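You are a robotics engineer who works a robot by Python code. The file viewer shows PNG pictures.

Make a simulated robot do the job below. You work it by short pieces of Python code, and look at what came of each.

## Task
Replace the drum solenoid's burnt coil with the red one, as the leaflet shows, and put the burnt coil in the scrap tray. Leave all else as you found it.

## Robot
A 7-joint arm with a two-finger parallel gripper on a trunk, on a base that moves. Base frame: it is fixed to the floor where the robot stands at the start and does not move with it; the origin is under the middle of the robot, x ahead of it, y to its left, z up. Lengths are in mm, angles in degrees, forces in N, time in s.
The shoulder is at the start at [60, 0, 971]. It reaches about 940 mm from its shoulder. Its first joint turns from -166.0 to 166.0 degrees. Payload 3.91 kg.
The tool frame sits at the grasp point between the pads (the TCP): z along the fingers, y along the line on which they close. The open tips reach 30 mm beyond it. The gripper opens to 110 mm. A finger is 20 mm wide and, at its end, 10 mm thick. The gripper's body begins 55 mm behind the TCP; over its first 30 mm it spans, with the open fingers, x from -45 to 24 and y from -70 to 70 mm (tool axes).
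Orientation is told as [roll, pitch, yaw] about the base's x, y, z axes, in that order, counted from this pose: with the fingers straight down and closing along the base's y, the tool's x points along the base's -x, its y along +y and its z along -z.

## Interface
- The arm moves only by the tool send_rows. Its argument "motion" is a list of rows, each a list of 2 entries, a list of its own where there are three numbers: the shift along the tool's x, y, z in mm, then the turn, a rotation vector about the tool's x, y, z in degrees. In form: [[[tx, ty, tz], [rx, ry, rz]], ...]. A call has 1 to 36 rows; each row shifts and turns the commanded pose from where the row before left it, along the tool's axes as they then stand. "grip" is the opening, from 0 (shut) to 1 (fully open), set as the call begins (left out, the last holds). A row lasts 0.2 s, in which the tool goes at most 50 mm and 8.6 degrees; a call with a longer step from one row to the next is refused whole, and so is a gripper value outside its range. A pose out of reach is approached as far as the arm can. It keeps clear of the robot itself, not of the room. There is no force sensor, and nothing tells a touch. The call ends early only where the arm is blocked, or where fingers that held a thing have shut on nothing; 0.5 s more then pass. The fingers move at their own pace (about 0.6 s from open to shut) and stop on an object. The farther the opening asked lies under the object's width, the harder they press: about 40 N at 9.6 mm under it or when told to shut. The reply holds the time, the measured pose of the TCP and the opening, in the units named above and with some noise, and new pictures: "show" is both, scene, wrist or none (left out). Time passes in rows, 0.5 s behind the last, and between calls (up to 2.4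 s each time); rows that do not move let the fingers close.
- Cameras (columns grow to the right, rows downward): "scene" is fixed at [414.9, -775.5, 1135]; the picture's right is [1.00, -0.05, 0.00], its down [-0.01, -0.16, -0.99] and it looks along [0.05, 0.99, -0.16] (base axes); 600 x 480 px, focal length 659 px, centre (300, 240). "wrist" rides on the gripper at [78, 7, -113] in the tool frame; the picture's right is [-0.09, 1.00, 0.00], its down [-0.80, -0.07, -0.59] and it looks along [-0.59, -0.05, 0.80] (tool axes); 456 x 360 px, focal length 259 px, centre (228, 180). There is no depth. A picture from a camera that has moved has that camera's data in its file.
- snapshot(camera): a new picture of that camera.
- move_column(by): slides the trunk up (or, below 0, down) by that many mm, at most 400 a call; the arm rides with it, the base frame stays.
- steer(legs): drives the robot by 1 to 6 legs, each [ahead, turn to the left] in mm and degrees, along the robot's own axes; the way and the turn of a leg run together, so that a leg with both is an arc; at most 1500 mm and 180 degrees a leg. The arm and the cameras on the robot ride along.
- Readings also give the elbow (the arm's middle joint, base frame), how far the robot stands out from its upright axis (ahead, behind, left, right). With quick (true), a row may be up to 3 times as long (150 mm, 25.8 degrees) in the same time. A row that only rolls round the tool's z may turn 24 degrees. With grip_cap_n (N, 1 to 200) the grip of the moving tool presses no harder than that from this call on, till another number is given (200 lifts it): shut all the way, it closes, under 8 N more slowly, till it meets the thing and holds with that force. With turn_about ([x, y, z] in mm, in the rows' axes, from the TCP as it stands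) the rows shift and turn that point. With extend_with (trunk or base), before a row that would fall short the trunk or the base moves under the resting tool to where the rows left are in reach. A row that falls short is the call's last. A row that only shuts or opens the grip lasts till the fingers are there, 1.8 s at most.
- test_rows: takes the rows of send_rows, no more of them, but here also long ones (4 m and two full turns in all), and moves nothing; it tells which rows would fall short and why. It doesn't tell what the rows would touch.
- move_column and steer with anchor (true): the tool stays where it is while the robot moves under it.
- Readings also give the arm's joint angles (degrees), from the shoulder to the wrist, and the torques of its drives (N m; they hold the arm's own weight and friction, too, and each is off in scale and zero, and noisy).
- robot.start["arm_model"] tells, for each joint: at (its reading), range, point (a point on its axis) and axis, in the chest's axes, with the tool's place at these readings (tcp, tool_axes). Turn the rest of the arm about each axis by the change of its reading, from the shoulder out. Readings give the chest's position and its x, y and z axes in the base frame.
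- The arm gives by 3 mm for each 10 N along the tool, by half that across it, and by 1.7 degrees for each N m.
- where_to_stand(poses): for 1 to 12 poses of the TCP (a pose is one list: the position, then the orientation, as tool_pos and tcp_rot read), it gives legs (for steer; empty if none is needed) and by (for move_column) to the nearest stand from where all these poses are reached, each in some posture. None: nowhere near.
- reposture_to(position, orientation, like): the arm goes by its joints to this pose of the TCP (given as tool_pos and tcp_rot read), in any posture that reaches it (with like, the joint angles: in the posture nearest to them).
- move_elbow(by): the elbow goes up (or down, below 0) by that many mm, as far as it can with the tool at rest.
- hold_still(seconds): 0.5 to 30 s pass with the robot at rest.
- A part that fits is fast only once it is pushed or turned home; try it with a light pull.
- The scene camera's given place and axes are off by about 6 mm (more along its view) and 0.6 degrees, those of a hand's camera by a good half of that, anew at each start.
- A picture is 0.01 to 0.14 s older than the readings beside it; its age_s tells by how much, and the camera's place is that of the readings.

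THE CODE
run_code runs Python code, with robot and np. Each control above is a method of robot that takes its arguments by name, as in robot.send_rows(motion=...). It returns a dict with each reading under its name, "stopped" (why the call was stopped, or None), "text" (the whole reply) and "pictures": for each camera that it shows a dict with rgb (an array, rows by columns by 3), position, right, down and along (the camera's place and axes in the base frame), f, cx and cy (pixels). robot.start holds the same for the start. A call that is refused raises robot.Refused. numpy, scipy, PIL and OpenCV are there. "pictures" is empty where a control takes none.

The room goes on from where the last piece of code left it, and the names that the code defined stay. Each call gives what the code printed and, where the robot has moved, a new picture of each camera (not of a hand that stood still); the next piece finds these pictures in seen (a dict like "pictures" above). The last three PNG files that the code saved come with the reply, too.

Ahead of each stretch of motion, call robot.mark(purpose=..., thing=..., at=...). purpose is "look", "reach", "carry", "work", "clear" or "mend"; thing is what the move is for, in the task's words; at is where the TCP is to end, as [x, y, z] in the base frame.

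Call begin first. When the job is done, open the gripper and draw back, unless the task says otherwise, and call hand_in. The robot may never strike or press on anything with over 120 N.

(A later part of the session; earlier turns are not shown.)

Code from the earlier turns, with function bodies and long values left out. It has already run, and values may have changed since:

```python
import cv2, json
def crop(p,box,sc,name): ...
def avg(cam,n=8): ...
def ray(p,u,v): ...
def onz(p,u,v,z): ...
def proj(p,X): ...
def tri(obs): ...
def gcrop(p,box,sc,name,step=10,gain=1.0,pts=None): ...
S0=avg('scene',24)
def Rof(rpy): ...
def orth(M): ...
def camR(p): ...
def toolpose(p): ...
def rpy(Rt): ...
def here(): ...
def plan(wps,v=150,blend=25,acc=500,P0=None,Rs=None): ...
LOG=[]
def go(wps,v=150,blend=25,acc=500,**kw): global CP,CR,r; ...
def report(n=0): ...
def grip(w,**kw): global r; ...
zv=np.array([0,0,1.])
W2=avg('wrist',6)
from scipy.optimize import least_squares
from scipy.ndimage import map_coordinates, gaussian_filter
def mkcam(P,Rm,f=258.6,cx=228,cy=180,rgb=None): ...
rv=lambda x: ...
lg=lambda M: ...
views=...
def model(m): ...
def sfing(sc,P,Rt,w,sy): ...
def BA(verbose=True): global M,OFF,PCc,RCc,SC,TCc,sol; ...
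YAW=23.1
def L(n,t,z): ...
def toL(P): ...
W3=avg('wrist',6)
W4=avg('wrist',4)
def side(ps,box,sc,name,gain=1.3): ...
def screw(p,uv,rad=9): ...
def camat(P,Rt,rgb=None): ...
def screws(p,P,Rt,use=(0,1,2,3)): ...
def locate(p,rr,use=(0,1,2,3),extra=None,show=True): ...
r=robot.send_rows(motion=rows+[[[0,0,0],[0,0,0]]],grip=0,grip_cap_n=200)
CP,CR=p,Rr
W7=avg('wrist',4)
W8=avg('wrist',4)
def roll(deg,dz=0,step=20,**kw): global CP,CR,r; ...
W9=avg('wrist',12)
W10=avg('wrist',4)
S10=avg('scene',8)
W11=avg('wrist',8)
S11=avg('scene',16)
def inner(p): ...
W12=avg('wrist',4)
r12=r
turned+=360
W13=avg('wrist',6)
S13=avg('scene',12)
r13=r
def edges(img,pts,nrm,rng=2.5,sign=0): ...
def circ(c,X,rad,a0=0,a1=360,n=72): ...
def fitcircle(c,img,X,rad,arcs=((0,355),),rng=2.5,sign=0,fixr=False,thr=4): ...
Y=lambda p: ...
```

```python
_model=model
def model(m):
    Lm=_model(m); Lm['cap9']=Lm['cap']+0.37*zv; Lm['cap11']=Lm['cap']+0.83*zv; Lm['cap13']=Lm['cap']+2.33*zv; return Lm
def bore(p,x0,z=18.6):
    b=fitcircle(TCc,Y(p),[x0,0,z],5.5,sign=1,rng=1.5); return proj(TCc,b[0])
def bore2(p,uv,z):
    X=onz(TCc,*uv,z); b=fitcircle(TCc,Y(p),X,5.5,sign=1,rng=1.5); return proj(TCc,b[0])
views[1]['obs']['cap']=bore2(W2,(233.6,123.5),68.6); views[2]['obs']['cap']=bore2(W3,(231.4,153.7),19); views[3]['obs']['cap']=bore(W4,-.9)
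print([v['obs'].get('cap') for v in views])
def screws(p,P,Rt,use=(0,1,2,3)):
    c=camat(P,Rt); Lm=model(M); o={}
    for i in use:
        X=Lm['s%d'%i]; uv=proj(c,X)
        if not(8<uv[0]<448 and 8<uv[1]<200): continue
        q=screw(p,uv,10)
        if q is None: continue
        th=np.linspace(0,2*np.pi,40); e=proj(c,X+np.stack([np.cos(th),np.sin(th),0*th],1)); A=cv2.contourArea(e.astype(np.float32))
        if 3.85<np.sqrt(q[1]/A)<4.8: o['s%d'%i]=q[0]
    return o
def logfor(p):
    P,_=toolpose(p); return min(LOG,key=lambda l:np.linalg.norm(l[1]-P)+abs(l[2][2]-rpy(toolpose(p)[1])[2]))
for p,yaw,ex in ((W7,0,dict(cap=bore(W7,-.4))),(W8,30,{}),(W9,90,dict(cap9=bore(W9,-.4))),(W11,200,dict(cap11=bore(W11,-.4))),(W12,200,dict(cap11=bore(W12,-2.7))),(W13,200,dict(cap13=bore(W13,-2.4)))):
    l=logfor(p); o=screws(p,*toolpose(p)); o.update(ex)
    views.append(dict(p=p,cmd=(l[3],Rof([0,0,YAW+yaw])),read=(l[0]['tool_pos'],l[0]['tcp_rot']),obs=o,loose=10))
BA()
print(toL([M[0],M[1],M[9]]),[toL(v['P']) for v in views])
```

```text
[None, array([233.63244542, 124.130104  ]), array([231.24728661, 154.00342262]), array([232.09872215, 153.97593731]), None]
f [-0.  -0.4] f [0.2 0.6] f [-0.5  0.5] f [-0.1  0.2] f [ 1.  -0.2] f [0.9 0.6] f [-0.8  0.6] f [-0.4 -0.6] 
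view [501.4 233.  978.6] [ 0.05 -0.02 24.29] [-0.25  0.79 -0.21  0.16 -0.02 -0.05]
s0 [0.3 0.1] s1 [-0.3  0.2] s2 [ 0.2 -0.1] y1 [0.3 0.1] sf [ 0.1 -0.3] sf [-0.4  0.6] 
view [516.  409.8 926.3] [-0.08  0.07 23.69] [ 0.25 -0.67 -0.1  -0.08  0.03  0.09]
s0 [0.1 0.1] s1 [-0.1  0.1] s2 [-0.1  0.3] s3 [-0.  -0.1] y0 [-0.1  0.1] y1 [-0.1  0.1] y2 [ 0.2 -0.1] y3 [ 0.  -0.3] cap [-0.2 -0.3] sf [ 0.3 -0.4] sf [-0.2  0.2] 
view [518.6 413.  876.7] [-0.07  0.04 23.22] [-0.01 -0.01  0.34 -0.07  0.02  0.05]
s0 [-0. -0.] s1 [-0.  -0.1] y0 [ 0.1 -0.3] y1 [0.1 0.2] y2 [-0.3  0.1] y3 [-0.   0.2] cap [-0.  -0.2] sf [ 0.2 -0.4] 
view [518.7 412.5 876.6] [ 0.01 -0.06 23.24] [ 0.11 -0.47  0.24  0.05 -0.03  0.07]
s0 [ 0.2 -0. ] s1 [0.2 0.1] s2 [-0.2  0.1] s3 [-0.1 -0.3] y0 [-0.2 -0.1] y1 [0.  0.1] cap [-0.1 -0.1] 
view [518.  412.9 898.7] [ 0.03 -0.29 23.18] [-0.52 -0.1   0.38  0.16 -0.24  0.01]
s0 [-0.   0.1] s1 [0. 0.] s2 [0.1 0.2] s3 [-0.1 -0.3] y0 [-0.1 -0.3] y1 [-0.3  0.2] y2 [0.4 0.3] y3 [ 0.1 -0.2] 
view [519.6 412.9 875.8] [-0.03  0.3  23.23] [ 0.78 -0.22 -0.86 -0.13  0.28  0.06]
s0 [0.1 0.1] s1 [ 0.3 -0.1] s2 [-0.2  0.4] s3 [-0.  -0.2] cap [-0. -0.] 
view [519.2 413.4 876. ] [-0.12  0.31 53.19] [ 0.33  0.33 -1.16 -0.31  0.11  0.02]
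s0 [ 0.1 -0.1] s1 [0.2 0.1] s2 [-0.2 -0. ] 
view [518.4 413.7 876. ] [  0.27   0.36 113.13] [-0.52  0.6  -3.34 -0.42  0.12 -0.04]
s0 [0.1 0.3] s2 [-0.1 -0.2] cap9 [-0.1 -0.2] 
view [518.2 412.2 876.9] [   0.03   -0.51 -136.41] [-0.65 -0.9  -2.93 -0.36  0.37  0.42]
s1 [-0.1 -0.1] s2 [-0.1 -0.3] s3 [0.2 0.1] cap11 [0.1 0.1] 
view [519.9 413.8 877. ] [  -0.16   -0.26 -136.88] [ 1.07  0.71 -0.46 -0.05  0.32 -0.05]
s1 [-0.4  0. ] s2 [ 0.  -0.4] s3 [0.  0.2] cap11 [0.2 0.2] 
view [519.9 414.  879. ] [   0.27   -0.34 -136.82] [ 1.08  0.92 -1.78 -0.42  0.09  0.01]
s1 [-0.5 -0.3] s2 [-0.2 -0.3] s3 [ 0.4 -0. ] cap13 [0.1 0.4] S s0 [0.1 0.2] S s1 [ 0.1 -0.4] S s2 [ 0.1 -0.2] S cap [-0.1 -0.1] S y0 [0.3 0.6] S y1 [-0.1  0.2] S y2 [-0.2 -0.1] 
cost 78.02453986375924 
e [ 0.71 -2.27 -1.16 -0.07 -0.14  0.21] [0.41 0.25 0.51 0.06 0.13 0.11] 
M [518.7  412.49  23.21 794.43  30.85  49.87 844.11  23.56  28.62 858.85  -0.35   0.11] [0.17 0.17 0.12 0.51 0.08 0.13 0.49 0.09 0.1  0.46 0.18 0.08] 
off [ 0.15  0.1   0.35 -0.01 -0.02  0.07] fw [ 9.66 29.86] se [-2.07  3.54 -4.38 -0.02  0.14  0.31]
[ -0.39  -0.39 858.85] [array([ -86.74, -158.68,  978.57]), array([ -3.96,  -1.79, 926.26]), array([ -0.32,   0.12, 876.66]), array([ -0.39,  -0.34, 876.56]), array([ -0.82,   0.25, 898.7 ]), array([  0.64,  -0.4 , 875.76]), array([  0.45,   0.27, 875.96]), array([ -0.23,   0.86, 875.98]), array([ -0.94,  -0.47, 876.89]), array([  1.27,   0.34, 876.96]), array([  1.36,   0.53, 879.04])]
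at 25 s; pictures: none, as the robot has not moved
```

```python
C0=np.array([518.7,412.5,0]); CP=CP+[1.2,0.3,0]
def roll(deg,first=None,last=None,step=23,**kw):
    """deg>0: anticlockwise from above; first/last: TCP place to have after the first/last (slow) row"""
    global CP,CR,r
    s=np.sign(deg); a=abs(deg); e=min(8,a/2); n=int(np.ceil((a-2*e)/step))
    angs=[e]+([(a-2*e)/n]*n if n else [])+[e]
    rows=[];p=CP.copy();Rr=CR.copy()
    for i,x in enumerate(angs):
        tgt=first if i==0 else last if i==len(angs)-1 else None
        t=np.zeros(3) if tgt is None else Rr.T@(tgt-p)
        w=[0,0,float(-s*x)]; rows.append([t.tolist(),w]); p=p+Rr@t; Rr=Rr@rv(w)
    r=robot.send_rows(motion=rows,**kw); CP,CR=p,Rr
    return report(len(rows))
def nutstate(p,x0=-0.7,z=17.4):
    a=fitcircle(TCc,p['rgb'],[x0,0,z],16,arcs=((110,250),),fixr=True,rng=4)
    b=fitcircle(TCc,Y(p),a[0],5.35,sign=1,rng=1.5,fixr=True); print('nut in hand',a,b); return b[0]
robot.mark(purpose='work',thing="unscrew the drum solenoid's brass nut",at=L(0,0,883).tolist())
roll(-360,L(0,0,879.5),L(0,0,878.6),grip=44/110)
grip(0)
W14=avg('wrist',4); locate(W14,r); nutstate(W14)
roll(360,L(0,0,881.3),L(0,0,883.3)); turned+=360
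W15=avg('wrist',6); locate(W15,r); S15=avg('scene',12); nutstate(W15)
side([W14,W15],(165,85,305,195),5,'a.png',1.2)
side([S13,S15],(305,262,360,305),11,'b.png')
```

```text
rows 17 stopped None | cmd [518.7 412.5 878.6] [   0.     0.  -136.9] | at [518.2 412.3 879.7] [  -0.14   -0.29 -137.17] | read [517.0, 412.6, 879.2] grip 44.1 
  tq [1.23, -15.71, -3.28, -5.7, -0.03, -0.04, 0.03] q [-48.8, 31.1, -33.7, 105.3, 22.2, 50.4, 165.9] chest [131.2, 27.4, 971.2]
rows 1 stopped None | cmd [518.7 412.5 878.6] [   0.     0.  -136.9] | at [519.9 411.7 878.9] [  -0.16   -0.22 -136.9 ] | read [516.9, 411.9, 878.1] grip 30.7 
  tq [-0.78, -15.75, -2.49, -5.69, 0.23, -0.02, 0.06] q [-48.8, 31.1, -33.7, 105.4, 22.0, 50.3, 165.6] chest [131.4, 27.2, 971.2]
located [ -0.3    0.15 878.32] [  -0.15   -0.18 -136.83] cmd [  0.    0.  878.6] n ['s1', 's2', 's3'] cost 9.0
nut in hand (array([ 0.59,  0.13, 17.4 ]), 16, 27, 0.16) (array([ 0.43,  0.06, 17.4 ]), 5.35, 71, 0.05)
rows 17 stopped None | cmd [518.7 412.5 883.3] [   0.     0.  -136.9] | at [519.9 413.6 879.2] [   0.08   -0.67 -136.82] | read [518.4, 411.3, 879.1] grip 30.7 
  tq [0.68, -20.17, 6.37, -8.36, -0.35, -0.37, 0.06] q [13.6, 36.3, 49.4, 105.0, -33.3, 55.0, -148.3] chest [131.3, 28.2, 971.2]
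located [ -0.3    0.12 879.46] [   0.07   -0.63 -136.81] cmd [  0.    0.  883.3] n ['s1', 's2', 's3'] cost 7.6
nut in hand (array([ 0.71,  0.06, 17.4 ]), 16, 27, 0.23) (array([ 0.54,  0.1 , 17.4 ]), 5.35, 67, 0.12)
at 33 s; pictures: scene, wrist, a.png, b.png
```

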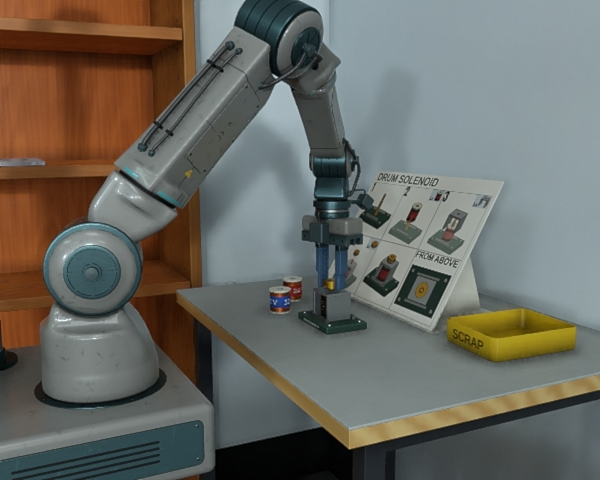

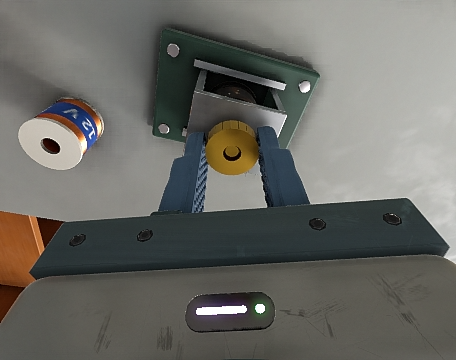

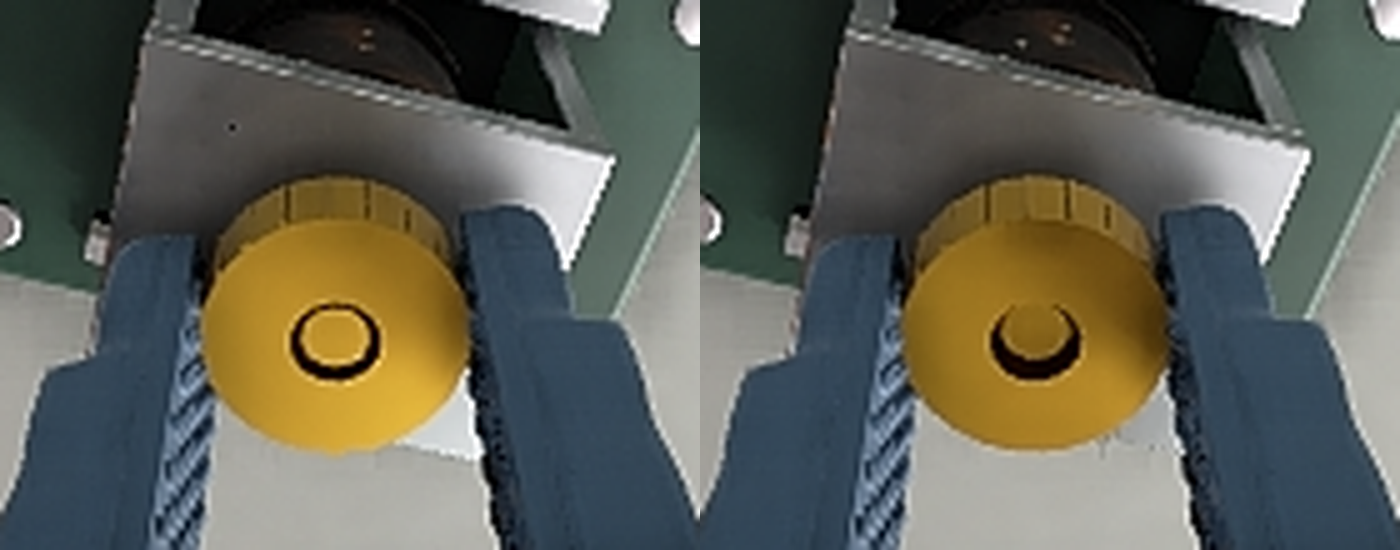

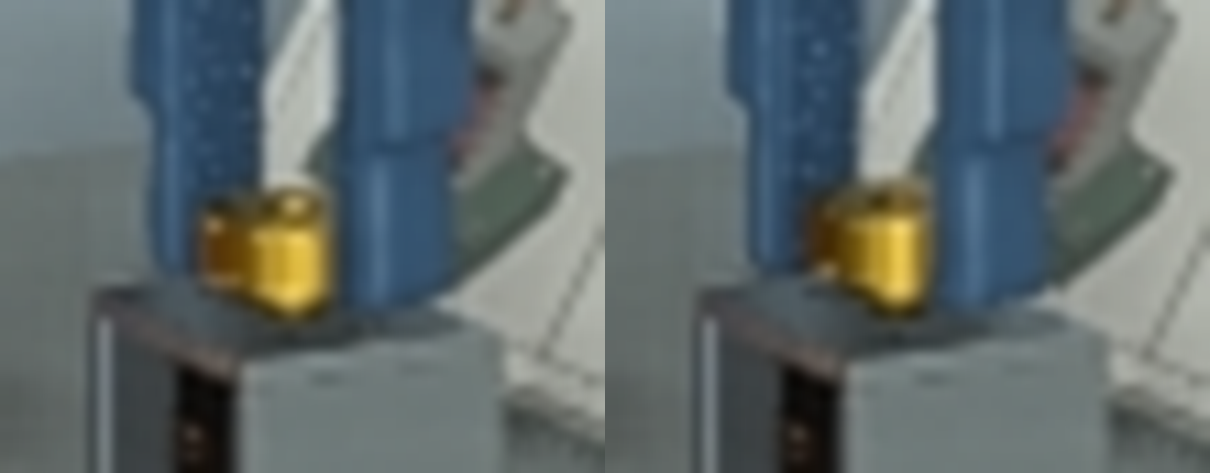

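```python
znow=879.6
def unscrew():
    global znow,turned,Wa,Wb
    robot.mark(purpose='work',thing="unscrew the drum solenoid's brass nut",at=L(0,0,znow+4.2).tolist())
    roll(-360,L(0,0,znow+.8),L(0.2,0,znow+.2),grip=44/110)
    if r['stopped']: return True
    grip(0); Wa=avg('wrist',3); za=locate(Wa,r)[0][2]
    roll(360,L(0,0,znow+2.8),L(0,0,znow+4.2)); turned+=360
    Wb=avg('wrist',4); zb=locate(Wb,r)[0][2]; nutstate(Wb,0)
    print('== turned',turned,'rise',round(zb-za,2),'lag',round(CP[2]-zb,2))
    znow=zb
    return bool(r['stopped']) or CP[2]-zb<1.7
for i in range(3):
    if unscrew(): break
S16=avg('scene',12)
side([Wa,Wb],(165,85,305,195),5,'a.png',1.2)
side([S15,S16],(305,262,360,305),11,'b.png')
```

```text
rows 17 stopped None | cmd [518.9 412.6 879.8] [   0.     0.  -136.9] | at [518.9 413.4 879.7] [  -0.08   -0.67 -137.18] | read [518.1, 411.8, 879.3] grip 44.0 
  tq [0.57, -15.94, -2.8, -5.28, -0.18, -0.09, 0.01] q [-49.5, 31.4, -34.6, 104.9, 22.4, 51.2, 165.7] chest [131.0, 27.7, 971.3]
rows 1 stopped None | cmd [518.9 412.6 879.8] [   0.     0.  -136.9] | at [519.1 412.4 879.8] [   0.04   -0.49 -136.63] | read [518.5, 411.4, 879.1] grip 30.9 
  tq [0.48, -16.15, -2.83, -5.16, 0.16, -0.15, -0.05] q [-49.3, 31.4, -34.5, 104.9, 22.2, 51.2, 165.2] chest [130.9, 27.8, 971.3]
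located [ -0.22   0.17 879.57] [   0.04   -0.55 -136.52] cmd [  0.2  -0.  879.8] n ['s1', 's2', 's3'] cost 5.7
rows 17 stopped None | cmd [518.7 412.5 883.8] [   0.     0.  -136.9] | at [519.5 412.5 881.3] [   0.15   -0.43 -136.81] | read [518.2, 412.0, 880.4] grip 30.9 
  tq [1.09, -16.71, 5.97, -6.67, 0.02, -0.05, -0.02] q [13.1, 35.9, 48.8, 105.0, -32.6, 54.8, -148.8] chest [131.0, 28.0, 971.3]
located [ -0.3    0.27 880.99] [   0.09   -0.41 -136.88] cmd [  0.    0.  883.8] n ['s1', 's2', 's3'] cost 6.5
nut in hand (array([ 0.65,  0.11, 17.4 ]), 16, 28, 0.28) (array([ 0.38,  0.07, 17.4 ]), 5.35, 71, 0.08)
== turned 1280 rise 1.42 lag 2.81
rows 17 stopped None | cmd [518.9 412.6 881.2] [   0.     0.  -136.9] | at [517.6 413.7 880.6] [  -0.2    -0.25 -136.89] | read [517.1, 413.4, 882.0] grip 44.2 
  tq [0.62, -16.47, -3.3, -5.69, -0.12, 0.07, -0.01] q [-49.6, 31.2, -34.8, 105.0, 22.5, 51.2, 165.3] chest [130.9, 28.0, 971.3]
rows 1 stopped None | cmd [518.9 412.6 881.2] [   0.     0.  -136.9] | at [519.9 412.2 883.1] [  -0.09   -0.33 -136.92] | read [517.1, 412.1, 881.8] grip 30.7 
  tq [0.66, -15.65, -2.63, -5.63, 0.17, 0.01, -0.03] q [-49.5, 31.2, -34.8, 105.0, 22.5, 51.2, 165.2] chest [130.9, 27.9, 971.3]
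located [  0.09   0.23 881.54] [  -0.12   -0.3  -136.88] cmd [  0.2   -0.   881.19] n ['s1', 's2', 's3'] cost 11.6
rows 17 stopped None | cmd [518.7 412.5 885.2] [   0.     0.  -136.9] | at [519.9 414.9 885. ] [  -0.03   -0.64 -136.56] | read [517.4, 412.0, 883.4] grip 30.6 
  tq [0.73, -15.57, 4.42, -5.47, 0.03, -0.02, 0.09] q [12.9, 35.7, 48.6, 104.5, -32.0, 55.3, -149.6] chest [131.0, 27.8, 971.3]
located [  0.16   0.87 884.21] [   0.02   -0.6  -136.51] cmd [  0.     0.   885.19] n ['s1', 's2', 's3'] cost 15.6
nut in hand (array([ 0.19,  0.15, 17.4 ]), 16, 28, 0.2) (array([-0.01,  0.06, 17.4 ]), 5.35, 71, 0.07)
== turned 1640 rise 2.67 lag 0.98
at 50 s; pictures: scene, wrist, a.png, b.png
```

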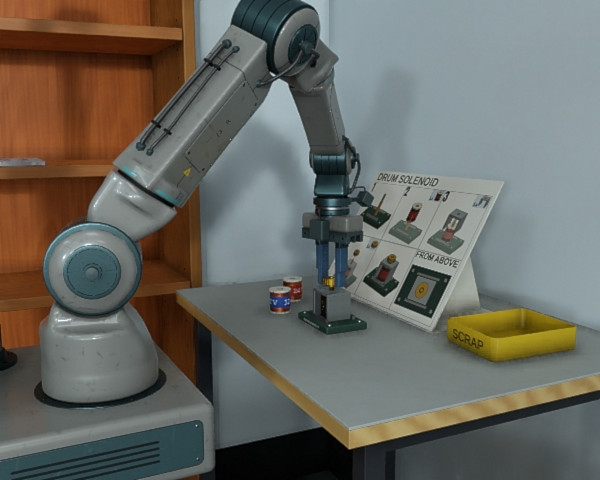

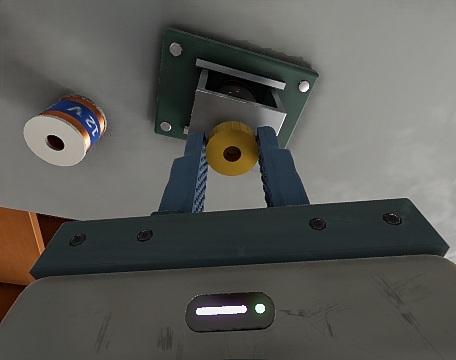

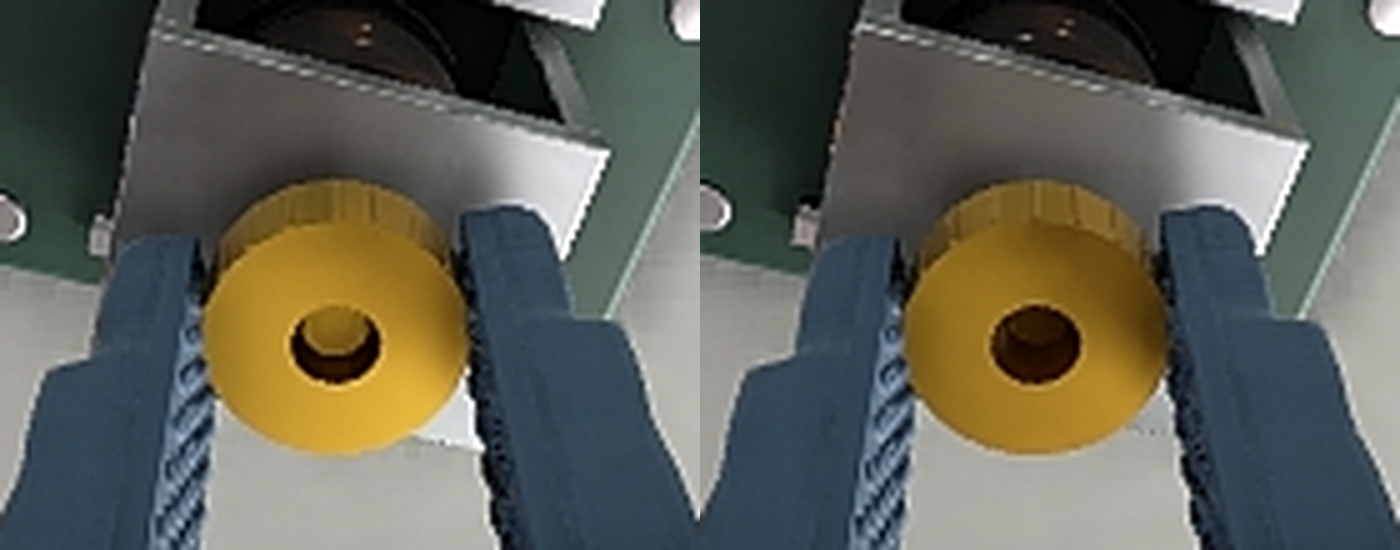

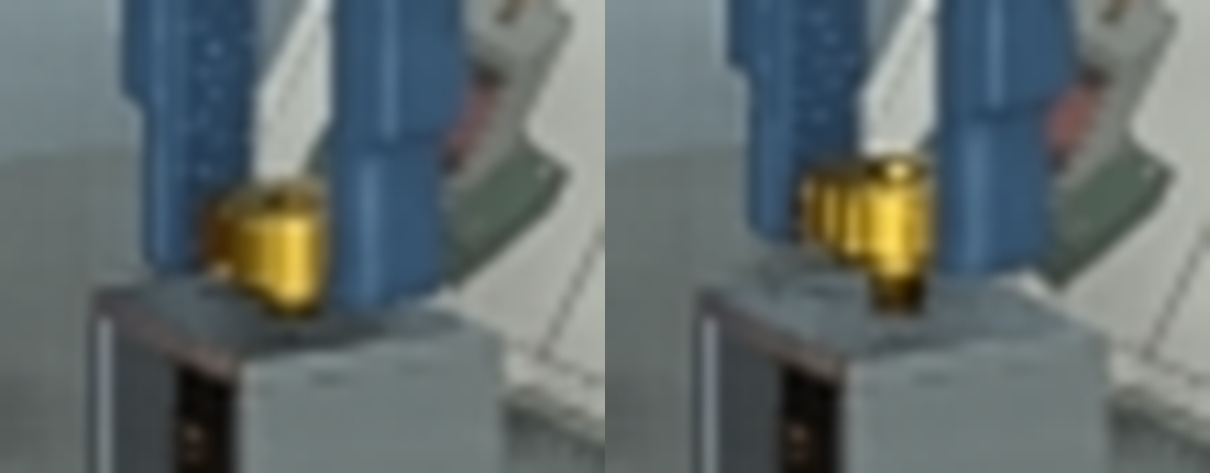

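```python
import types
_rpy=rpy
CYAW=YAW+200
_plan=plan
def plan(wps,v=150,blend=25,acc=500):
    # unwrap the start yaw to the tracked one
    global rpy
    def rp(Rt):
        e=_rpy(Rt); e[2]+=360*round((CYAW-e[2])/360); return e
    rpy=rp
    try: return _plan(wps,v,blend,acc)
    finally: rpy=_rpy
_go=go
def go(wps,**kw):
    global CYAW
    o=_go(wps,**kw); CYAW=wps[-1][1] if np.isscalar(wps[-1][1]) else wps[-1][1][2]; return o
_roll=roll
def roll(deg,*a,**kw):
    global CYAW
    o=_roll(deg,*a,**kw); CYAW+=deg; return o
robot.mark(purpose='carry',thing="lift the brass nut off the post",at=L(0,0,905).tolist())
go([(L(0,0,890),YAW+200)],v=20,acc=100)
P,_=locate(avg('wrist',3),r)
if P[2]>887.5:
    go([(L(0,0,905),YAW+200)],v=40,acc=150)
W17=avg('wrist',6); P17,R17=locate(W17,r); S17=avg('scene',12); nutstate(W17,0)
side([Wb,W17],(165,85,305,195),5,'a.png',1.2)
gcrop(S17,(305,252,360,305),14,'b.png',gain=1.3,step=5)
for z in (28,30,32,34): print(z,proj(TCc,[16,0,z]))
```

```text
rows 3 stopped None | cmd [518.7 412.5 890. ] [   0.     0.  -136.9] | at [519.7 413.1 889.5] [   0.11   -0.6  -136.89] | read [518.6, 412.7, 889.3] grip 30.6 
  tq [-0.27, -15.95, 4.45, -5.56, -0.03, 0.08, 0.0] q [13.1, 35.2, 48.8, 104.3, -31.5, 55.8, -149.6] chest [130.9, 27.8, 971.3]
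located [ -0.14   0.92 889.25] [  -0.     -0.6  -136.85] cmd [  0.   0. 890.] n ['s1', 's2', 's3'] cost 7.2
rows 4 stopped stopped in row 4: the held thing left the tool; the commanded pose is now the measured one | cmd [518.7 412.5 905. ] [   0.     0.  -136.9] | at [519.2 412.5 904.5] [   0.07   -0.66 -136.86] | read [517.2, 412.0, 905.9] grip 0.1 
  tq [0.71, -15.87, 4.48, -5.51, 0.01, 0.0, -0.07] q [13.9, 34.0, 49.9, 103.5, -30.3, 57.6, -150.6] chest [130.9, 27.8, 971.3]
clock: 52.1
tool_pos: [517.2, 412.0, 905.9]
tcp_rot: [0.0, -0.6, -136.9]
grip_width: 0.1
joint angles: [13.9, 34.0, 49.9, 103.5, -30.3, 57.6, -150.6]
joint torques: [0.71, -15.87, 4.48, -5.51, 0.01, 0.0, -0.07]
elbow: [409.0, 123.1, 1273.4]
joints allow a turn about the tool's z of: [360.0, -50.0]
trunk travel left (down, up): [-416.0, 194.0]
robot x, y, heading: [130.9, 27.3, 24.2]
stands out: [614.0, 250.0, 261.0, 258.0]
chest position: [130.9, 27.8, 971.3]
chest axes: [[0.9118, 0.4106, -0.0001], [-0.4106, 0.9118, -0.0001], [0.0, 0.0002, 1.0]]
stopped in row 4: the held thing left the tool; the commanded pose is now the measured one
located [ -0.27   0.77 904.56] [   0.     -0.59 -136.85] cmd [  0.   0. 905.] n ['s1', 's2', 's3'] cost 10.6
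Traceback (most recent call last):
  File "code25", line 27, in <module>
    W17=avg('wrist',6); P17,R17=locate(W17,r); S17=avg('scene',12); nutstate(W17,0)
                                                                    ~~~~~~~~^^^^^^^
  File "code23", line 16, in nutstate
    a=fitcircle(TCc,p['rgb'],[x0,0,z],16,arcs=((110,250),),fixr=True,rng=4)
  File "code21", line 19, in fitcircle
    Z=np.array([onz(c,u,v,X[2]) for u,v in E])[:,:2]
      ~~~~~~~~~~~~~~~~~~~~~~~~~~~~~~~~~~~~~~~~^^^^^^
IndexError: too many indices for array: array is 1-dimensional, but 2 were indexed
at 52 s; pictures: scene, wrist
```

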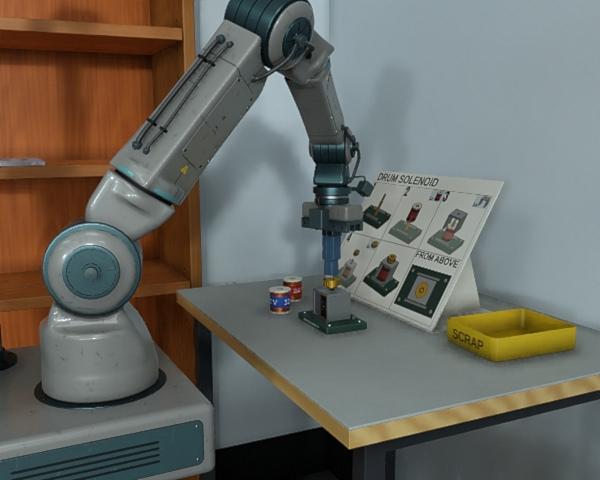

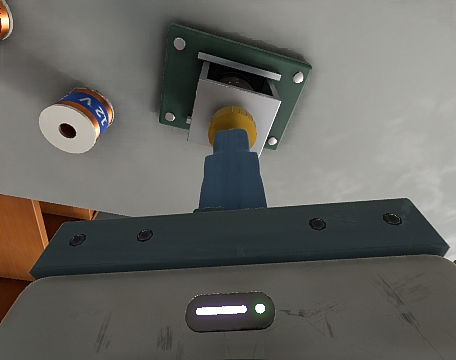

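```python
S17=avg('scene',24); r17=r
side([S0,S15,S16,S17],(314,262,350,302),10,'a.png')
c17=camat(P17,R17)
gcrop(W17,(180,70,290,165),9,'b.png',gain=1.3,pts=[circ(c17,L(0,0,z),16,-60,140) for z in (850,865)])
for nm,S in (('S0',S0),('S11',S11),('S13',S13),('S15',S15),('S16',S16),('S17',S17)):
    a=S['rgb'][272:296,330:334].mean(1)
    print(nm,'Y',(a@[.3,.59,.11]).round(0))
print([ (z,proj(SC,L(0,0,z)-[1,16,0]).round(1)) for z in (844,850,859,865)])
```

```text
S0 Y [150. 151. 146. 138. 128. 123. 142. 151. 121. 107. 109. 111. 131. 123. 120. 120. 120. 122. 118.  81.  58.  59.  97.  99.]
S11 Y [140. 140. 135. 129. 120. 115. 135. 142.  90.  86.  96. 102. 135. 142. 140. 137. 131. 134. 113.  53.  28.  41.  87.  97.]
S13 Y [141. 140. 134. 126. 116. 113. 127.  89.  93.  79.  88. 132. 135. 133. 132. 134. 138. 104.  56.  49.  44.  47.  86.  96.]
S15 Y [140. 140. 134. 125. 117. 111.  94.  76.  65.  89. 129. 128. 125. 125. 125. 127. 118.  70.  37.  51.  46.  48.  87.  96.]
S16 Y [141. 142. 139. 131.  91.  98.  87. 119. 133. 137. 133. 133. 133. 114. 100.  50.  32.  31.  50.  73.  68.  63.  88.  96.]
S17 Y [ 68.  65.  61.  83. 112.  92.  75.  70.  92. 140. 142. 139. 139. 139. 143. 126.  63.  25.  49.  76.  70.  66.  94.  96.]
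[(844, array([331.9, 292.4])), (850, array([332. , 289.2])), (859, array([332. , 284.4])), (865, array([332. , 281.2]))]
at 52 s; pictures: a.png, b.png
```

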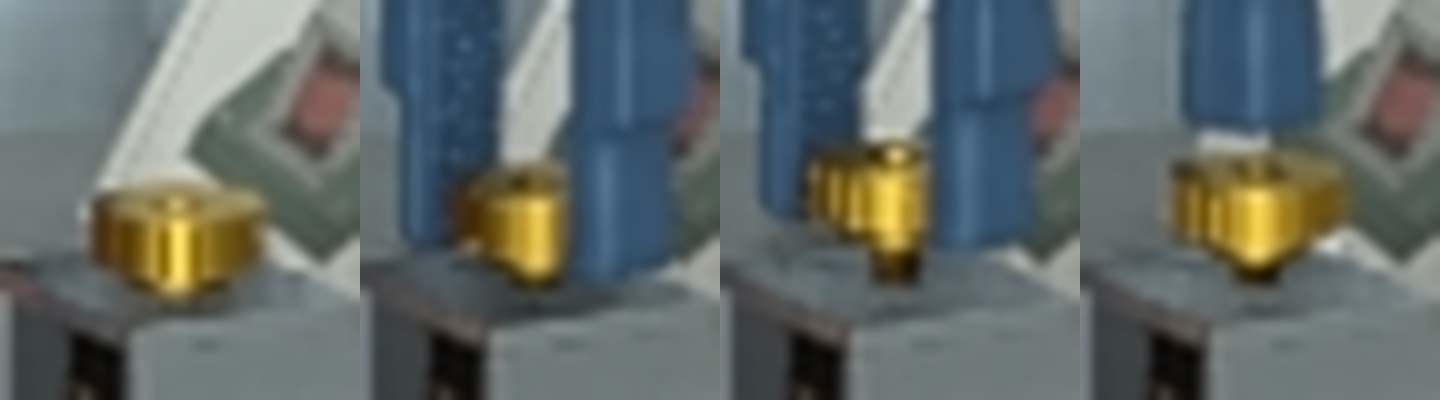

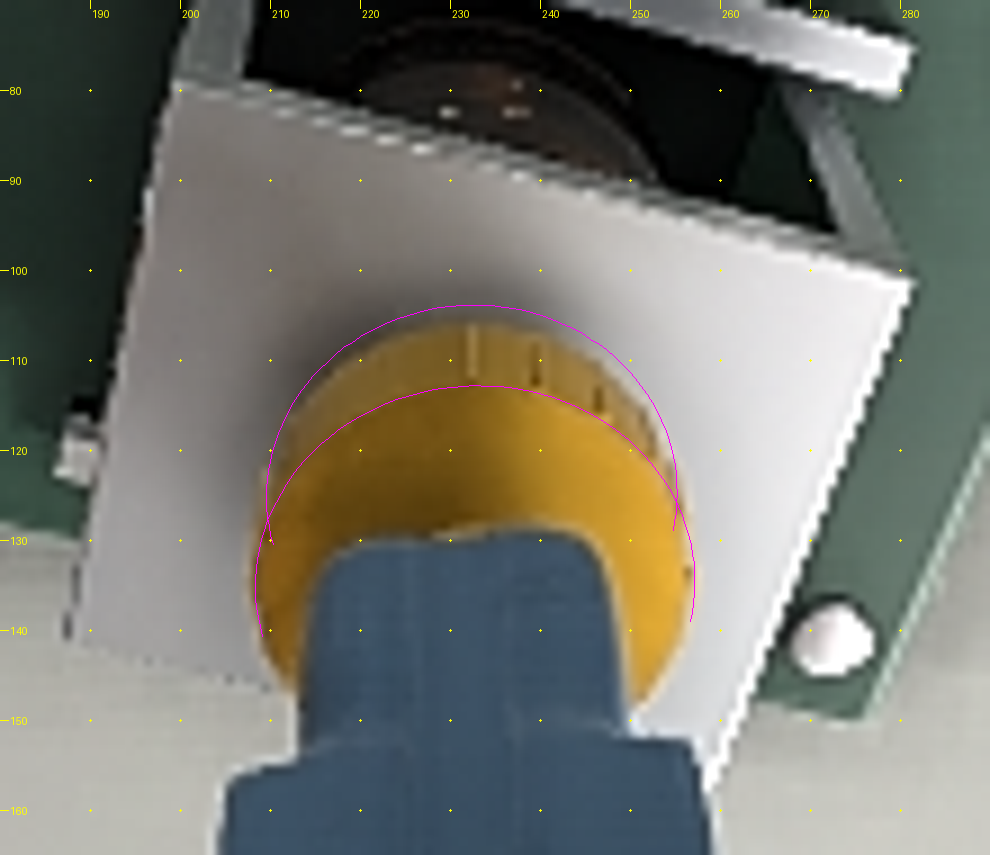

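```python
CP,CR=P17.copy(),R17.copy()
def rollrows(deg,Rr,step=23,ease=True):
    s=np.sign(deg); a=abs(deg); angs=[]
    if ease: angs=[10]; a-=10
    n=int(np.ceil(a/step)); angs+=[a/n]*n; rows=[]
    for x in angs: w=[0,0,float(-s*x)]; rows.append([[0,0,0],w]); Rr=Rr@rv(w)
    return rows,Rr
robot.mark(purpose='mend',thing="grip the brass nut again after it slipped back onto the post",at=L(0,0,882).tolist())
rows1,CR=rollrows(-245,CR); CYAW-=245
rows2,p,Rr=plan([(L(0,0,882),YAW-90)],v=200,acc=1500)
r=robot.send_rows(motion=rows1+rows2,grip=46/110); CP,CR=p,Rr; CYAW=YAW-90; report(len(rows1+rows2))
W18=avg('wrist',6); P18,R18=locate(W18,r); nutstate(W18,0); S18=avg('scene',8)
side([W18],(165,85,305,195),6,'a.png',1.2)
side([S17,S18],(305,262,360,305),11,'b.png')
```

```text
rows 19 stopped None | cmd [518.7 412.5 882. ] [  0.    0.  -66.9] | at [519.6 413.  880.2] [ -0.09   0.08 -67.11] | read [518.4, 412.5, 881.1] grip 45.7 
  tq [1.03, -15.98, -1.3, -5.75, -0.03, 0.0, 0.01] q [-34.9, 27.6, -15.3, 105.2, 9.5, 48.5, 106.2] chest [131.0, 27.9, 971.3]
located [ -0.48   0.13 880.92] [ -0.11   0.03 -67.18] cmd [  0.   0. 882.] n ['s1', 's3'] cost 2.8
nut in hand (array([ 0.04,  0.39, 17.4 ]), 16, 27, 0.15) (array([-0.16,  0.39, 17.4 ]), 5.35, 71, 0.07)
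at 56 s; pictures: scene, wrist, a.png, b.png
```

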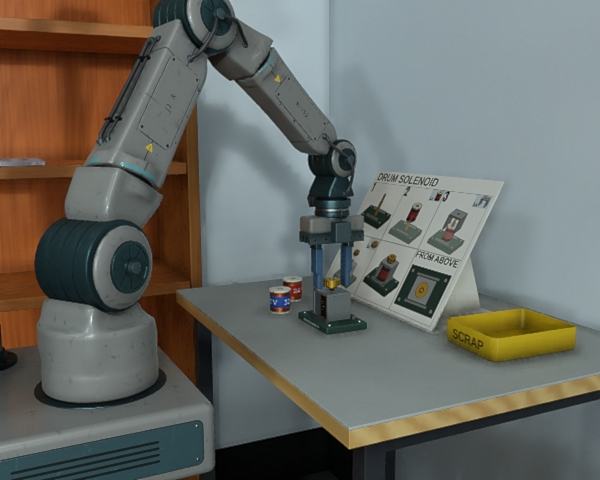

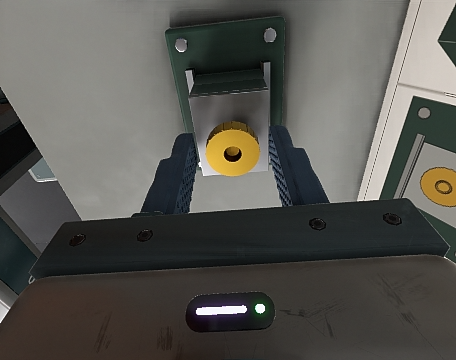

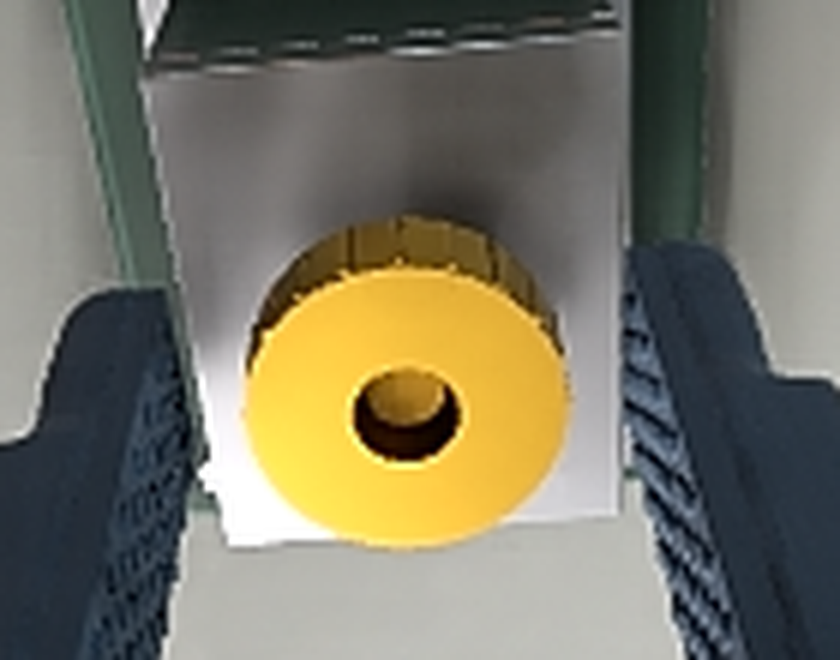

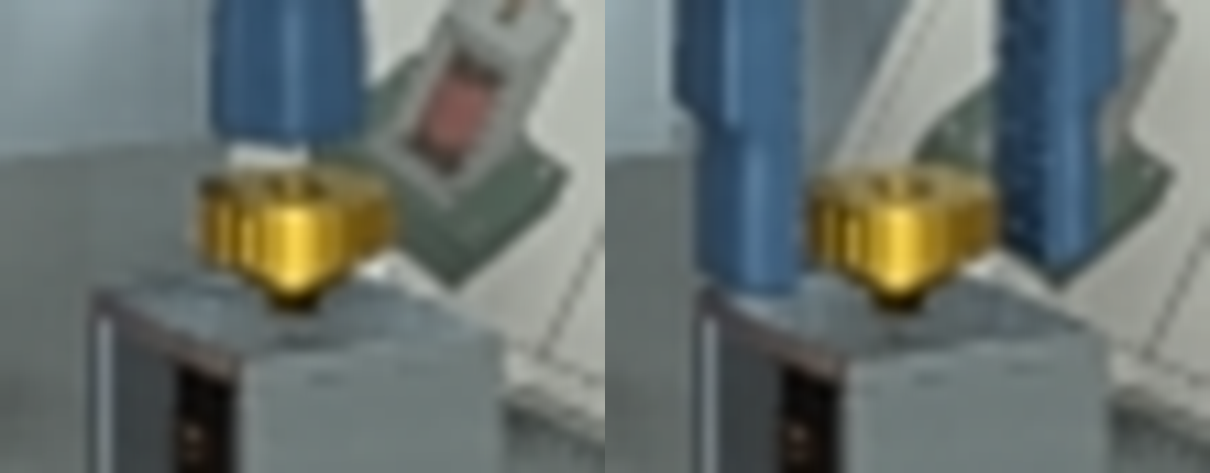

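```python
CP=CP-[0,0,0.8]
robot.mark(purpose='mend',thing="turn the brass nut off the start of its thread",at=L(0,0,885).tolist())
grip(0); W19=avg('wrist',4); locate(W19,r); nutstate(W19,0)
go([(L(0,0,885),YAW-45)],v=200,acc=1000)
W20=avg('wrist',4); locate(W20,r); nutstate(W20,0); S20=avg('scene',8)
side([W19,W20],(165,85,305,195),5,'a.png',1.1)
side([S18,S20],(305,262,360,305),11,'b.png')
```

```text
rows 1 stopped None | cmd [518.7 412.5 881.2] [  0.    0.  -66.9] | at [519.8 413.3 880.2] [ -0.08   0.07 -67.14] | read [518.6, 412.7, 881.1] grip 30.9 
  tq [0.19, -16.19, -1.35, -5.32, 0.07, 0.1, 0.01] q [-34.9, 27.7, -15.3, 105.1, 9.5, 48.5, 106.3] chest [131.0, 27.8, 971.3]
located [ -0.26   0.34 880.85] [ -0.11   0.03 -67.18] cmd [  0.    0.  881.2] n ['s1', 's3'] cost 2.4
nut in hand (array([-0.25,  0.04, 17.4 ]), 16, 26, 0.23) (array([-0.33,  0.06, 17.4 ]), 5.35, 71, 0.07)
rows 7 stopped None | cmd [518.7 412.5 885. ] [  0.    0.  -21.9] | at [519.  413.1 885.5] [  0.02  -0.15 -21.97] | read [518.0, 410.7, 885.1] grip 29.7 
  tq [0.64, -16.96, -0.25, -6.01, 0.07, 0.14, 0.01] q [-27.1, 26.5, -5.3, 105.1, 2.9, 48.5, 66.7] chest [130.9, 27.8, 971.3]
located [ -0.58  -0.43 885.49] [  0.    -0.12 -22.03] cmd [  0.   0. 885.] n ['s0', 's1', 's3'] cost 6.0
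nut in hand (array([ 0.54,  0.06, 17.4 ]), 16, 28, 0.28) (array([ 0.36,  0.07, 17.4 ]), 5.35, 71, 0.07)
at 59 s; pictures: scene, wrist, a.png, b.png
```

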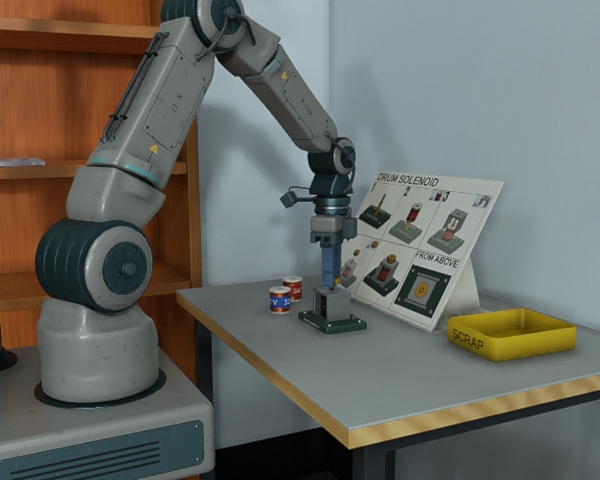

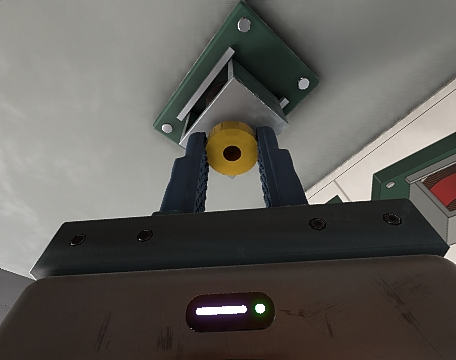

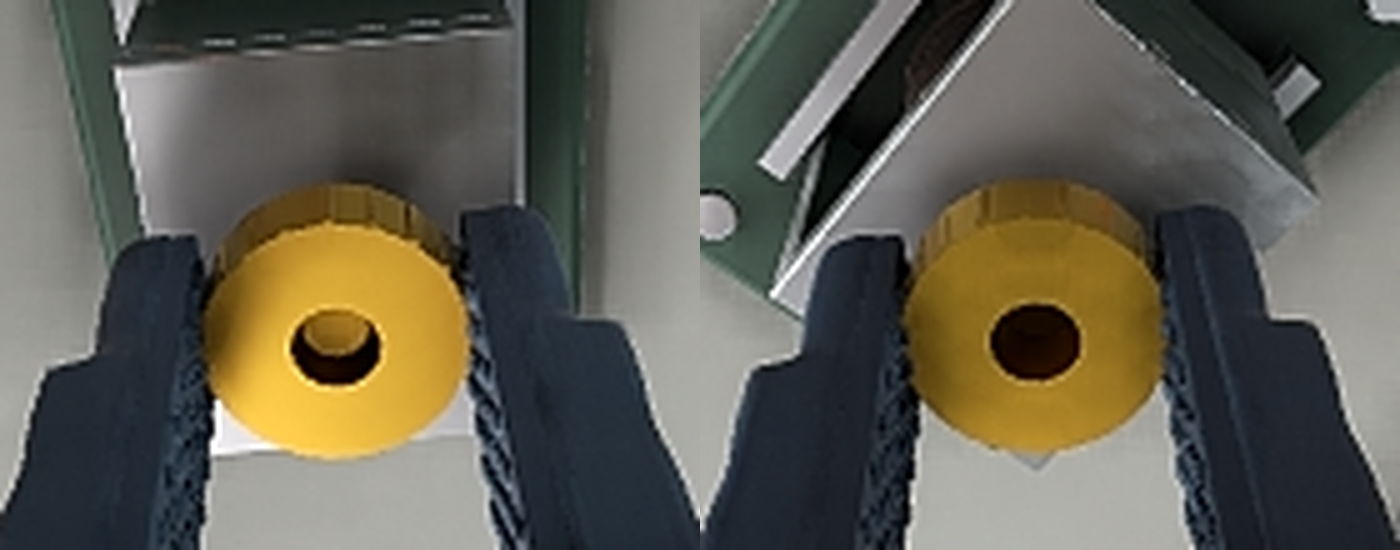

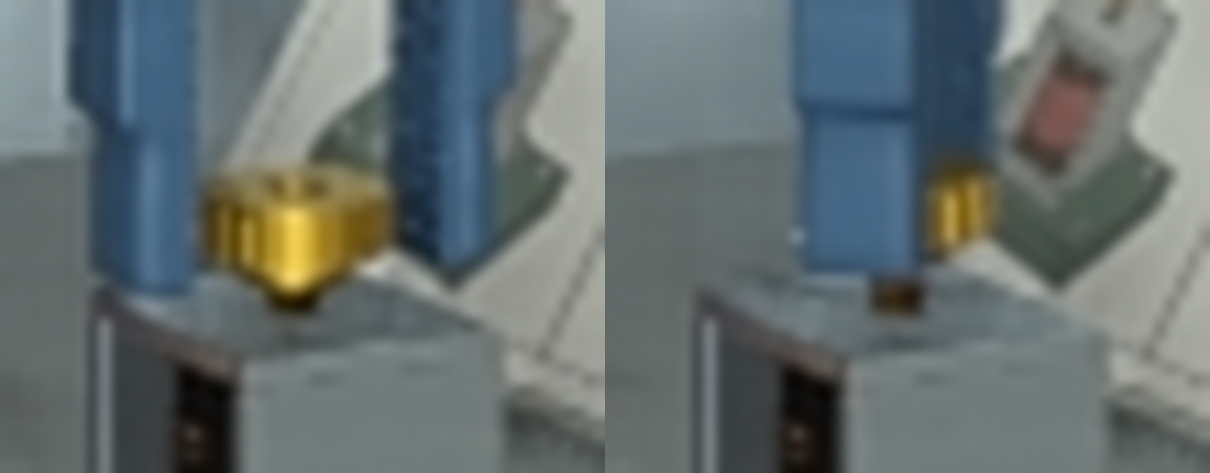

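```python
robot.mark(purpose='carry',thing="lift the brass nut off the post",at=L(0,0,896).tolist())
go([(L(0.2,0.2,896),YAW)],v=150,acc=600)
W21=avg('wrist',4); locate(W21,r); S21=avg('scene',8)
side([W20,W21],(165,85,305,195),5,'a.png',1.1)
side([S20,S21],(305,262,360,305),11,'b.png')
if r['grip_width']>20: nutstate(W21,0)
```

```text
rows 9 stopped None | cmd [518.8 412.8 896. ] [ 0.   0.  23.1] | at [518.  411.8 896.2] [ 0.01  0.13 23.07] | read [518.0, 411.8, 895.6] grip 29.7 
  tq [0.55, -16.7, 0.06, -6.45, -0.1, 0.15, 0.01] q [-19.2, 25.7, 4.8, 104.4, -2.6, 50.2, 26.4] chest [130.9, 27.9, 971.3]
located [ -0.71  -0.13 896.25] [ 0.06  0.16 23.03] cmd [  0.2   0.2 896. ] n ['s0', 's1', 's2', 's3'] cost 2.4
nut in hand (array([ 0.61,  0.06, 17.4 ]), 16, 28, 0.13) (array([ 0.35,  0.04, 17.4 ]), 5.35, 71, 0.08)
at 61 s; pictures: scene, wrist, a.png, b.png
```

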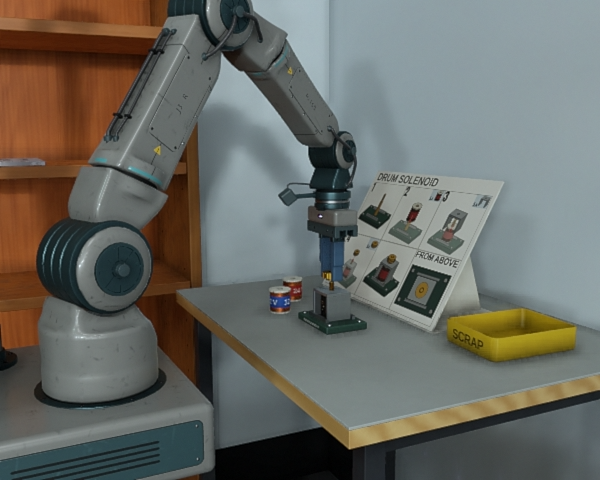

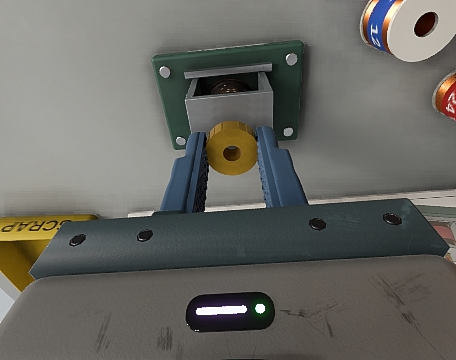

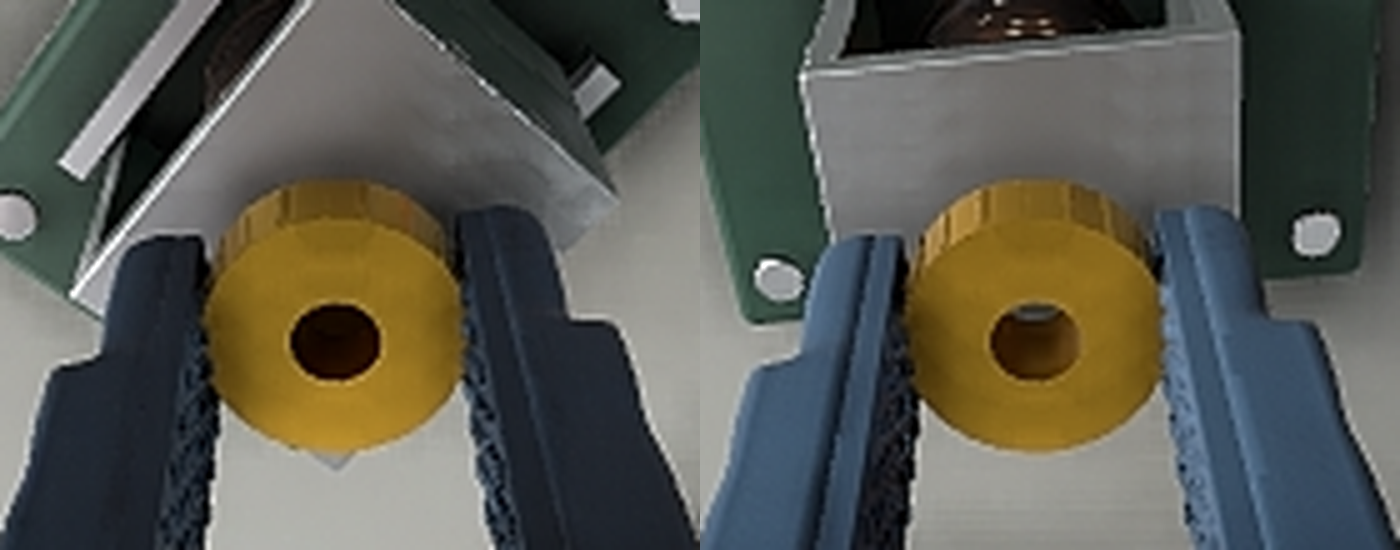

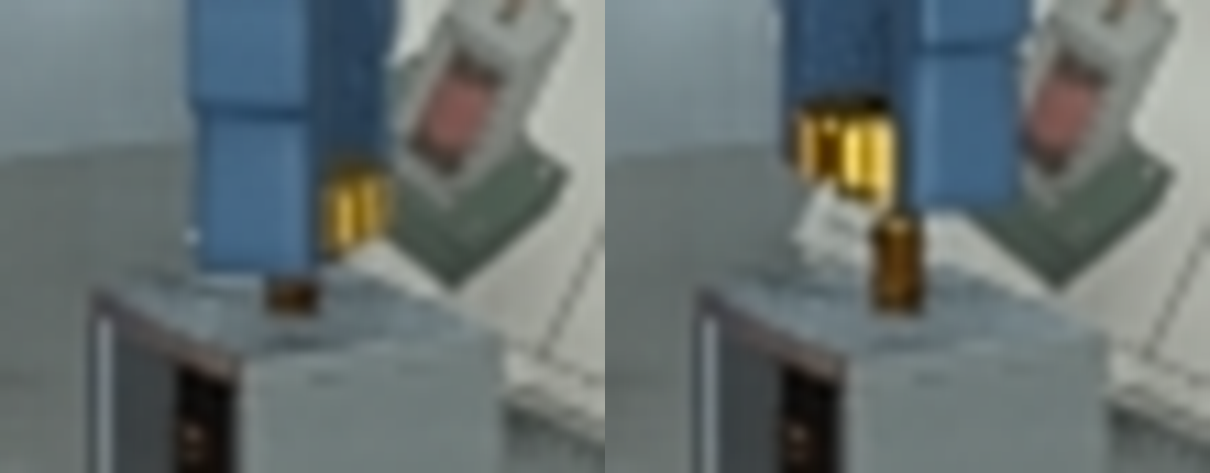

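```python
c=views[1]['cam']; b=onz(c,162.7,55,M[3]-2.5)
print([(z,proj(SC,[b[0],b[1],z]).round(1)) for z in (779,780,781,782)])
# blue coil's top from two opposite views
ca,cb=views[8]['cam'],views[6]['cam']
print(tri([(ca,47.3,146.3),(cb,421,137),(views[1]['cam'],402,26)]))
NUT=(-70,-100)
robot.mark(purpose='carry',thing="set the brass nut down on the table",at=L(*NUT,812.3).tolist())
go([(L(0,0,912),YAW,70),(L(*NUT,895),YAW,170),(L(*NUT,828),YAW,130),(L(*NUT,812.3),YAW,30)],acc=350,blend=30)
W22=avg('wrist',4); locate(W22,r); S22=avg('scene',8); nutstate(W22,0)
side([W21,W22],(165,85,305,195),5,'a.png',1.1)
gcrop(S22,(295,315,355,365),12,'b.png',gain=1.3,pts=[proj(SC,L(*NUT,780.5))])
```

```text
[(779, array([327.3, 335.7])), (780, array([327.3, 335.2])), (781, array([327.3, 334.6])), (782, array([327.3, 334.1]))]
(array([423.33869842, 508.42927982, 824.08632721]), [array([ 0. , -0.1]), array([0.3, 0.2]), array([-0.3, -0.1])])
rows 11 stopped None | cmd [493.5 293.1 812.3] [ 0.   0.  23.1] | at [494.2 292.4 812.7] [-0.18  0.1  22.91] | read [493.7, 292.5, 813.6] grip 29.7 
  tq [0.44, -14.7, -0.14, -4.37, -0.06, 0.03, 0.07] q [-11.5, 23.7, 2.5, 127.0, -2.0, 29.6, 16.9] chest [131.0, 27.9, 971.3]
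located [ -70.15 -100.69  813.13] [-0.07  0.1  22.91] cmd [ -70.  -100.   812.3] n ['s0'] cost 1.7
nut in hand (array([ 0.6,  0.1, 17.4]), 16, 28, 0.17) (array([ 0.35,  0.06, 17.4 ]), 5.35, 71, 0.07)
at 63 s; pictures: scene, wrist, a.png, b.png
```

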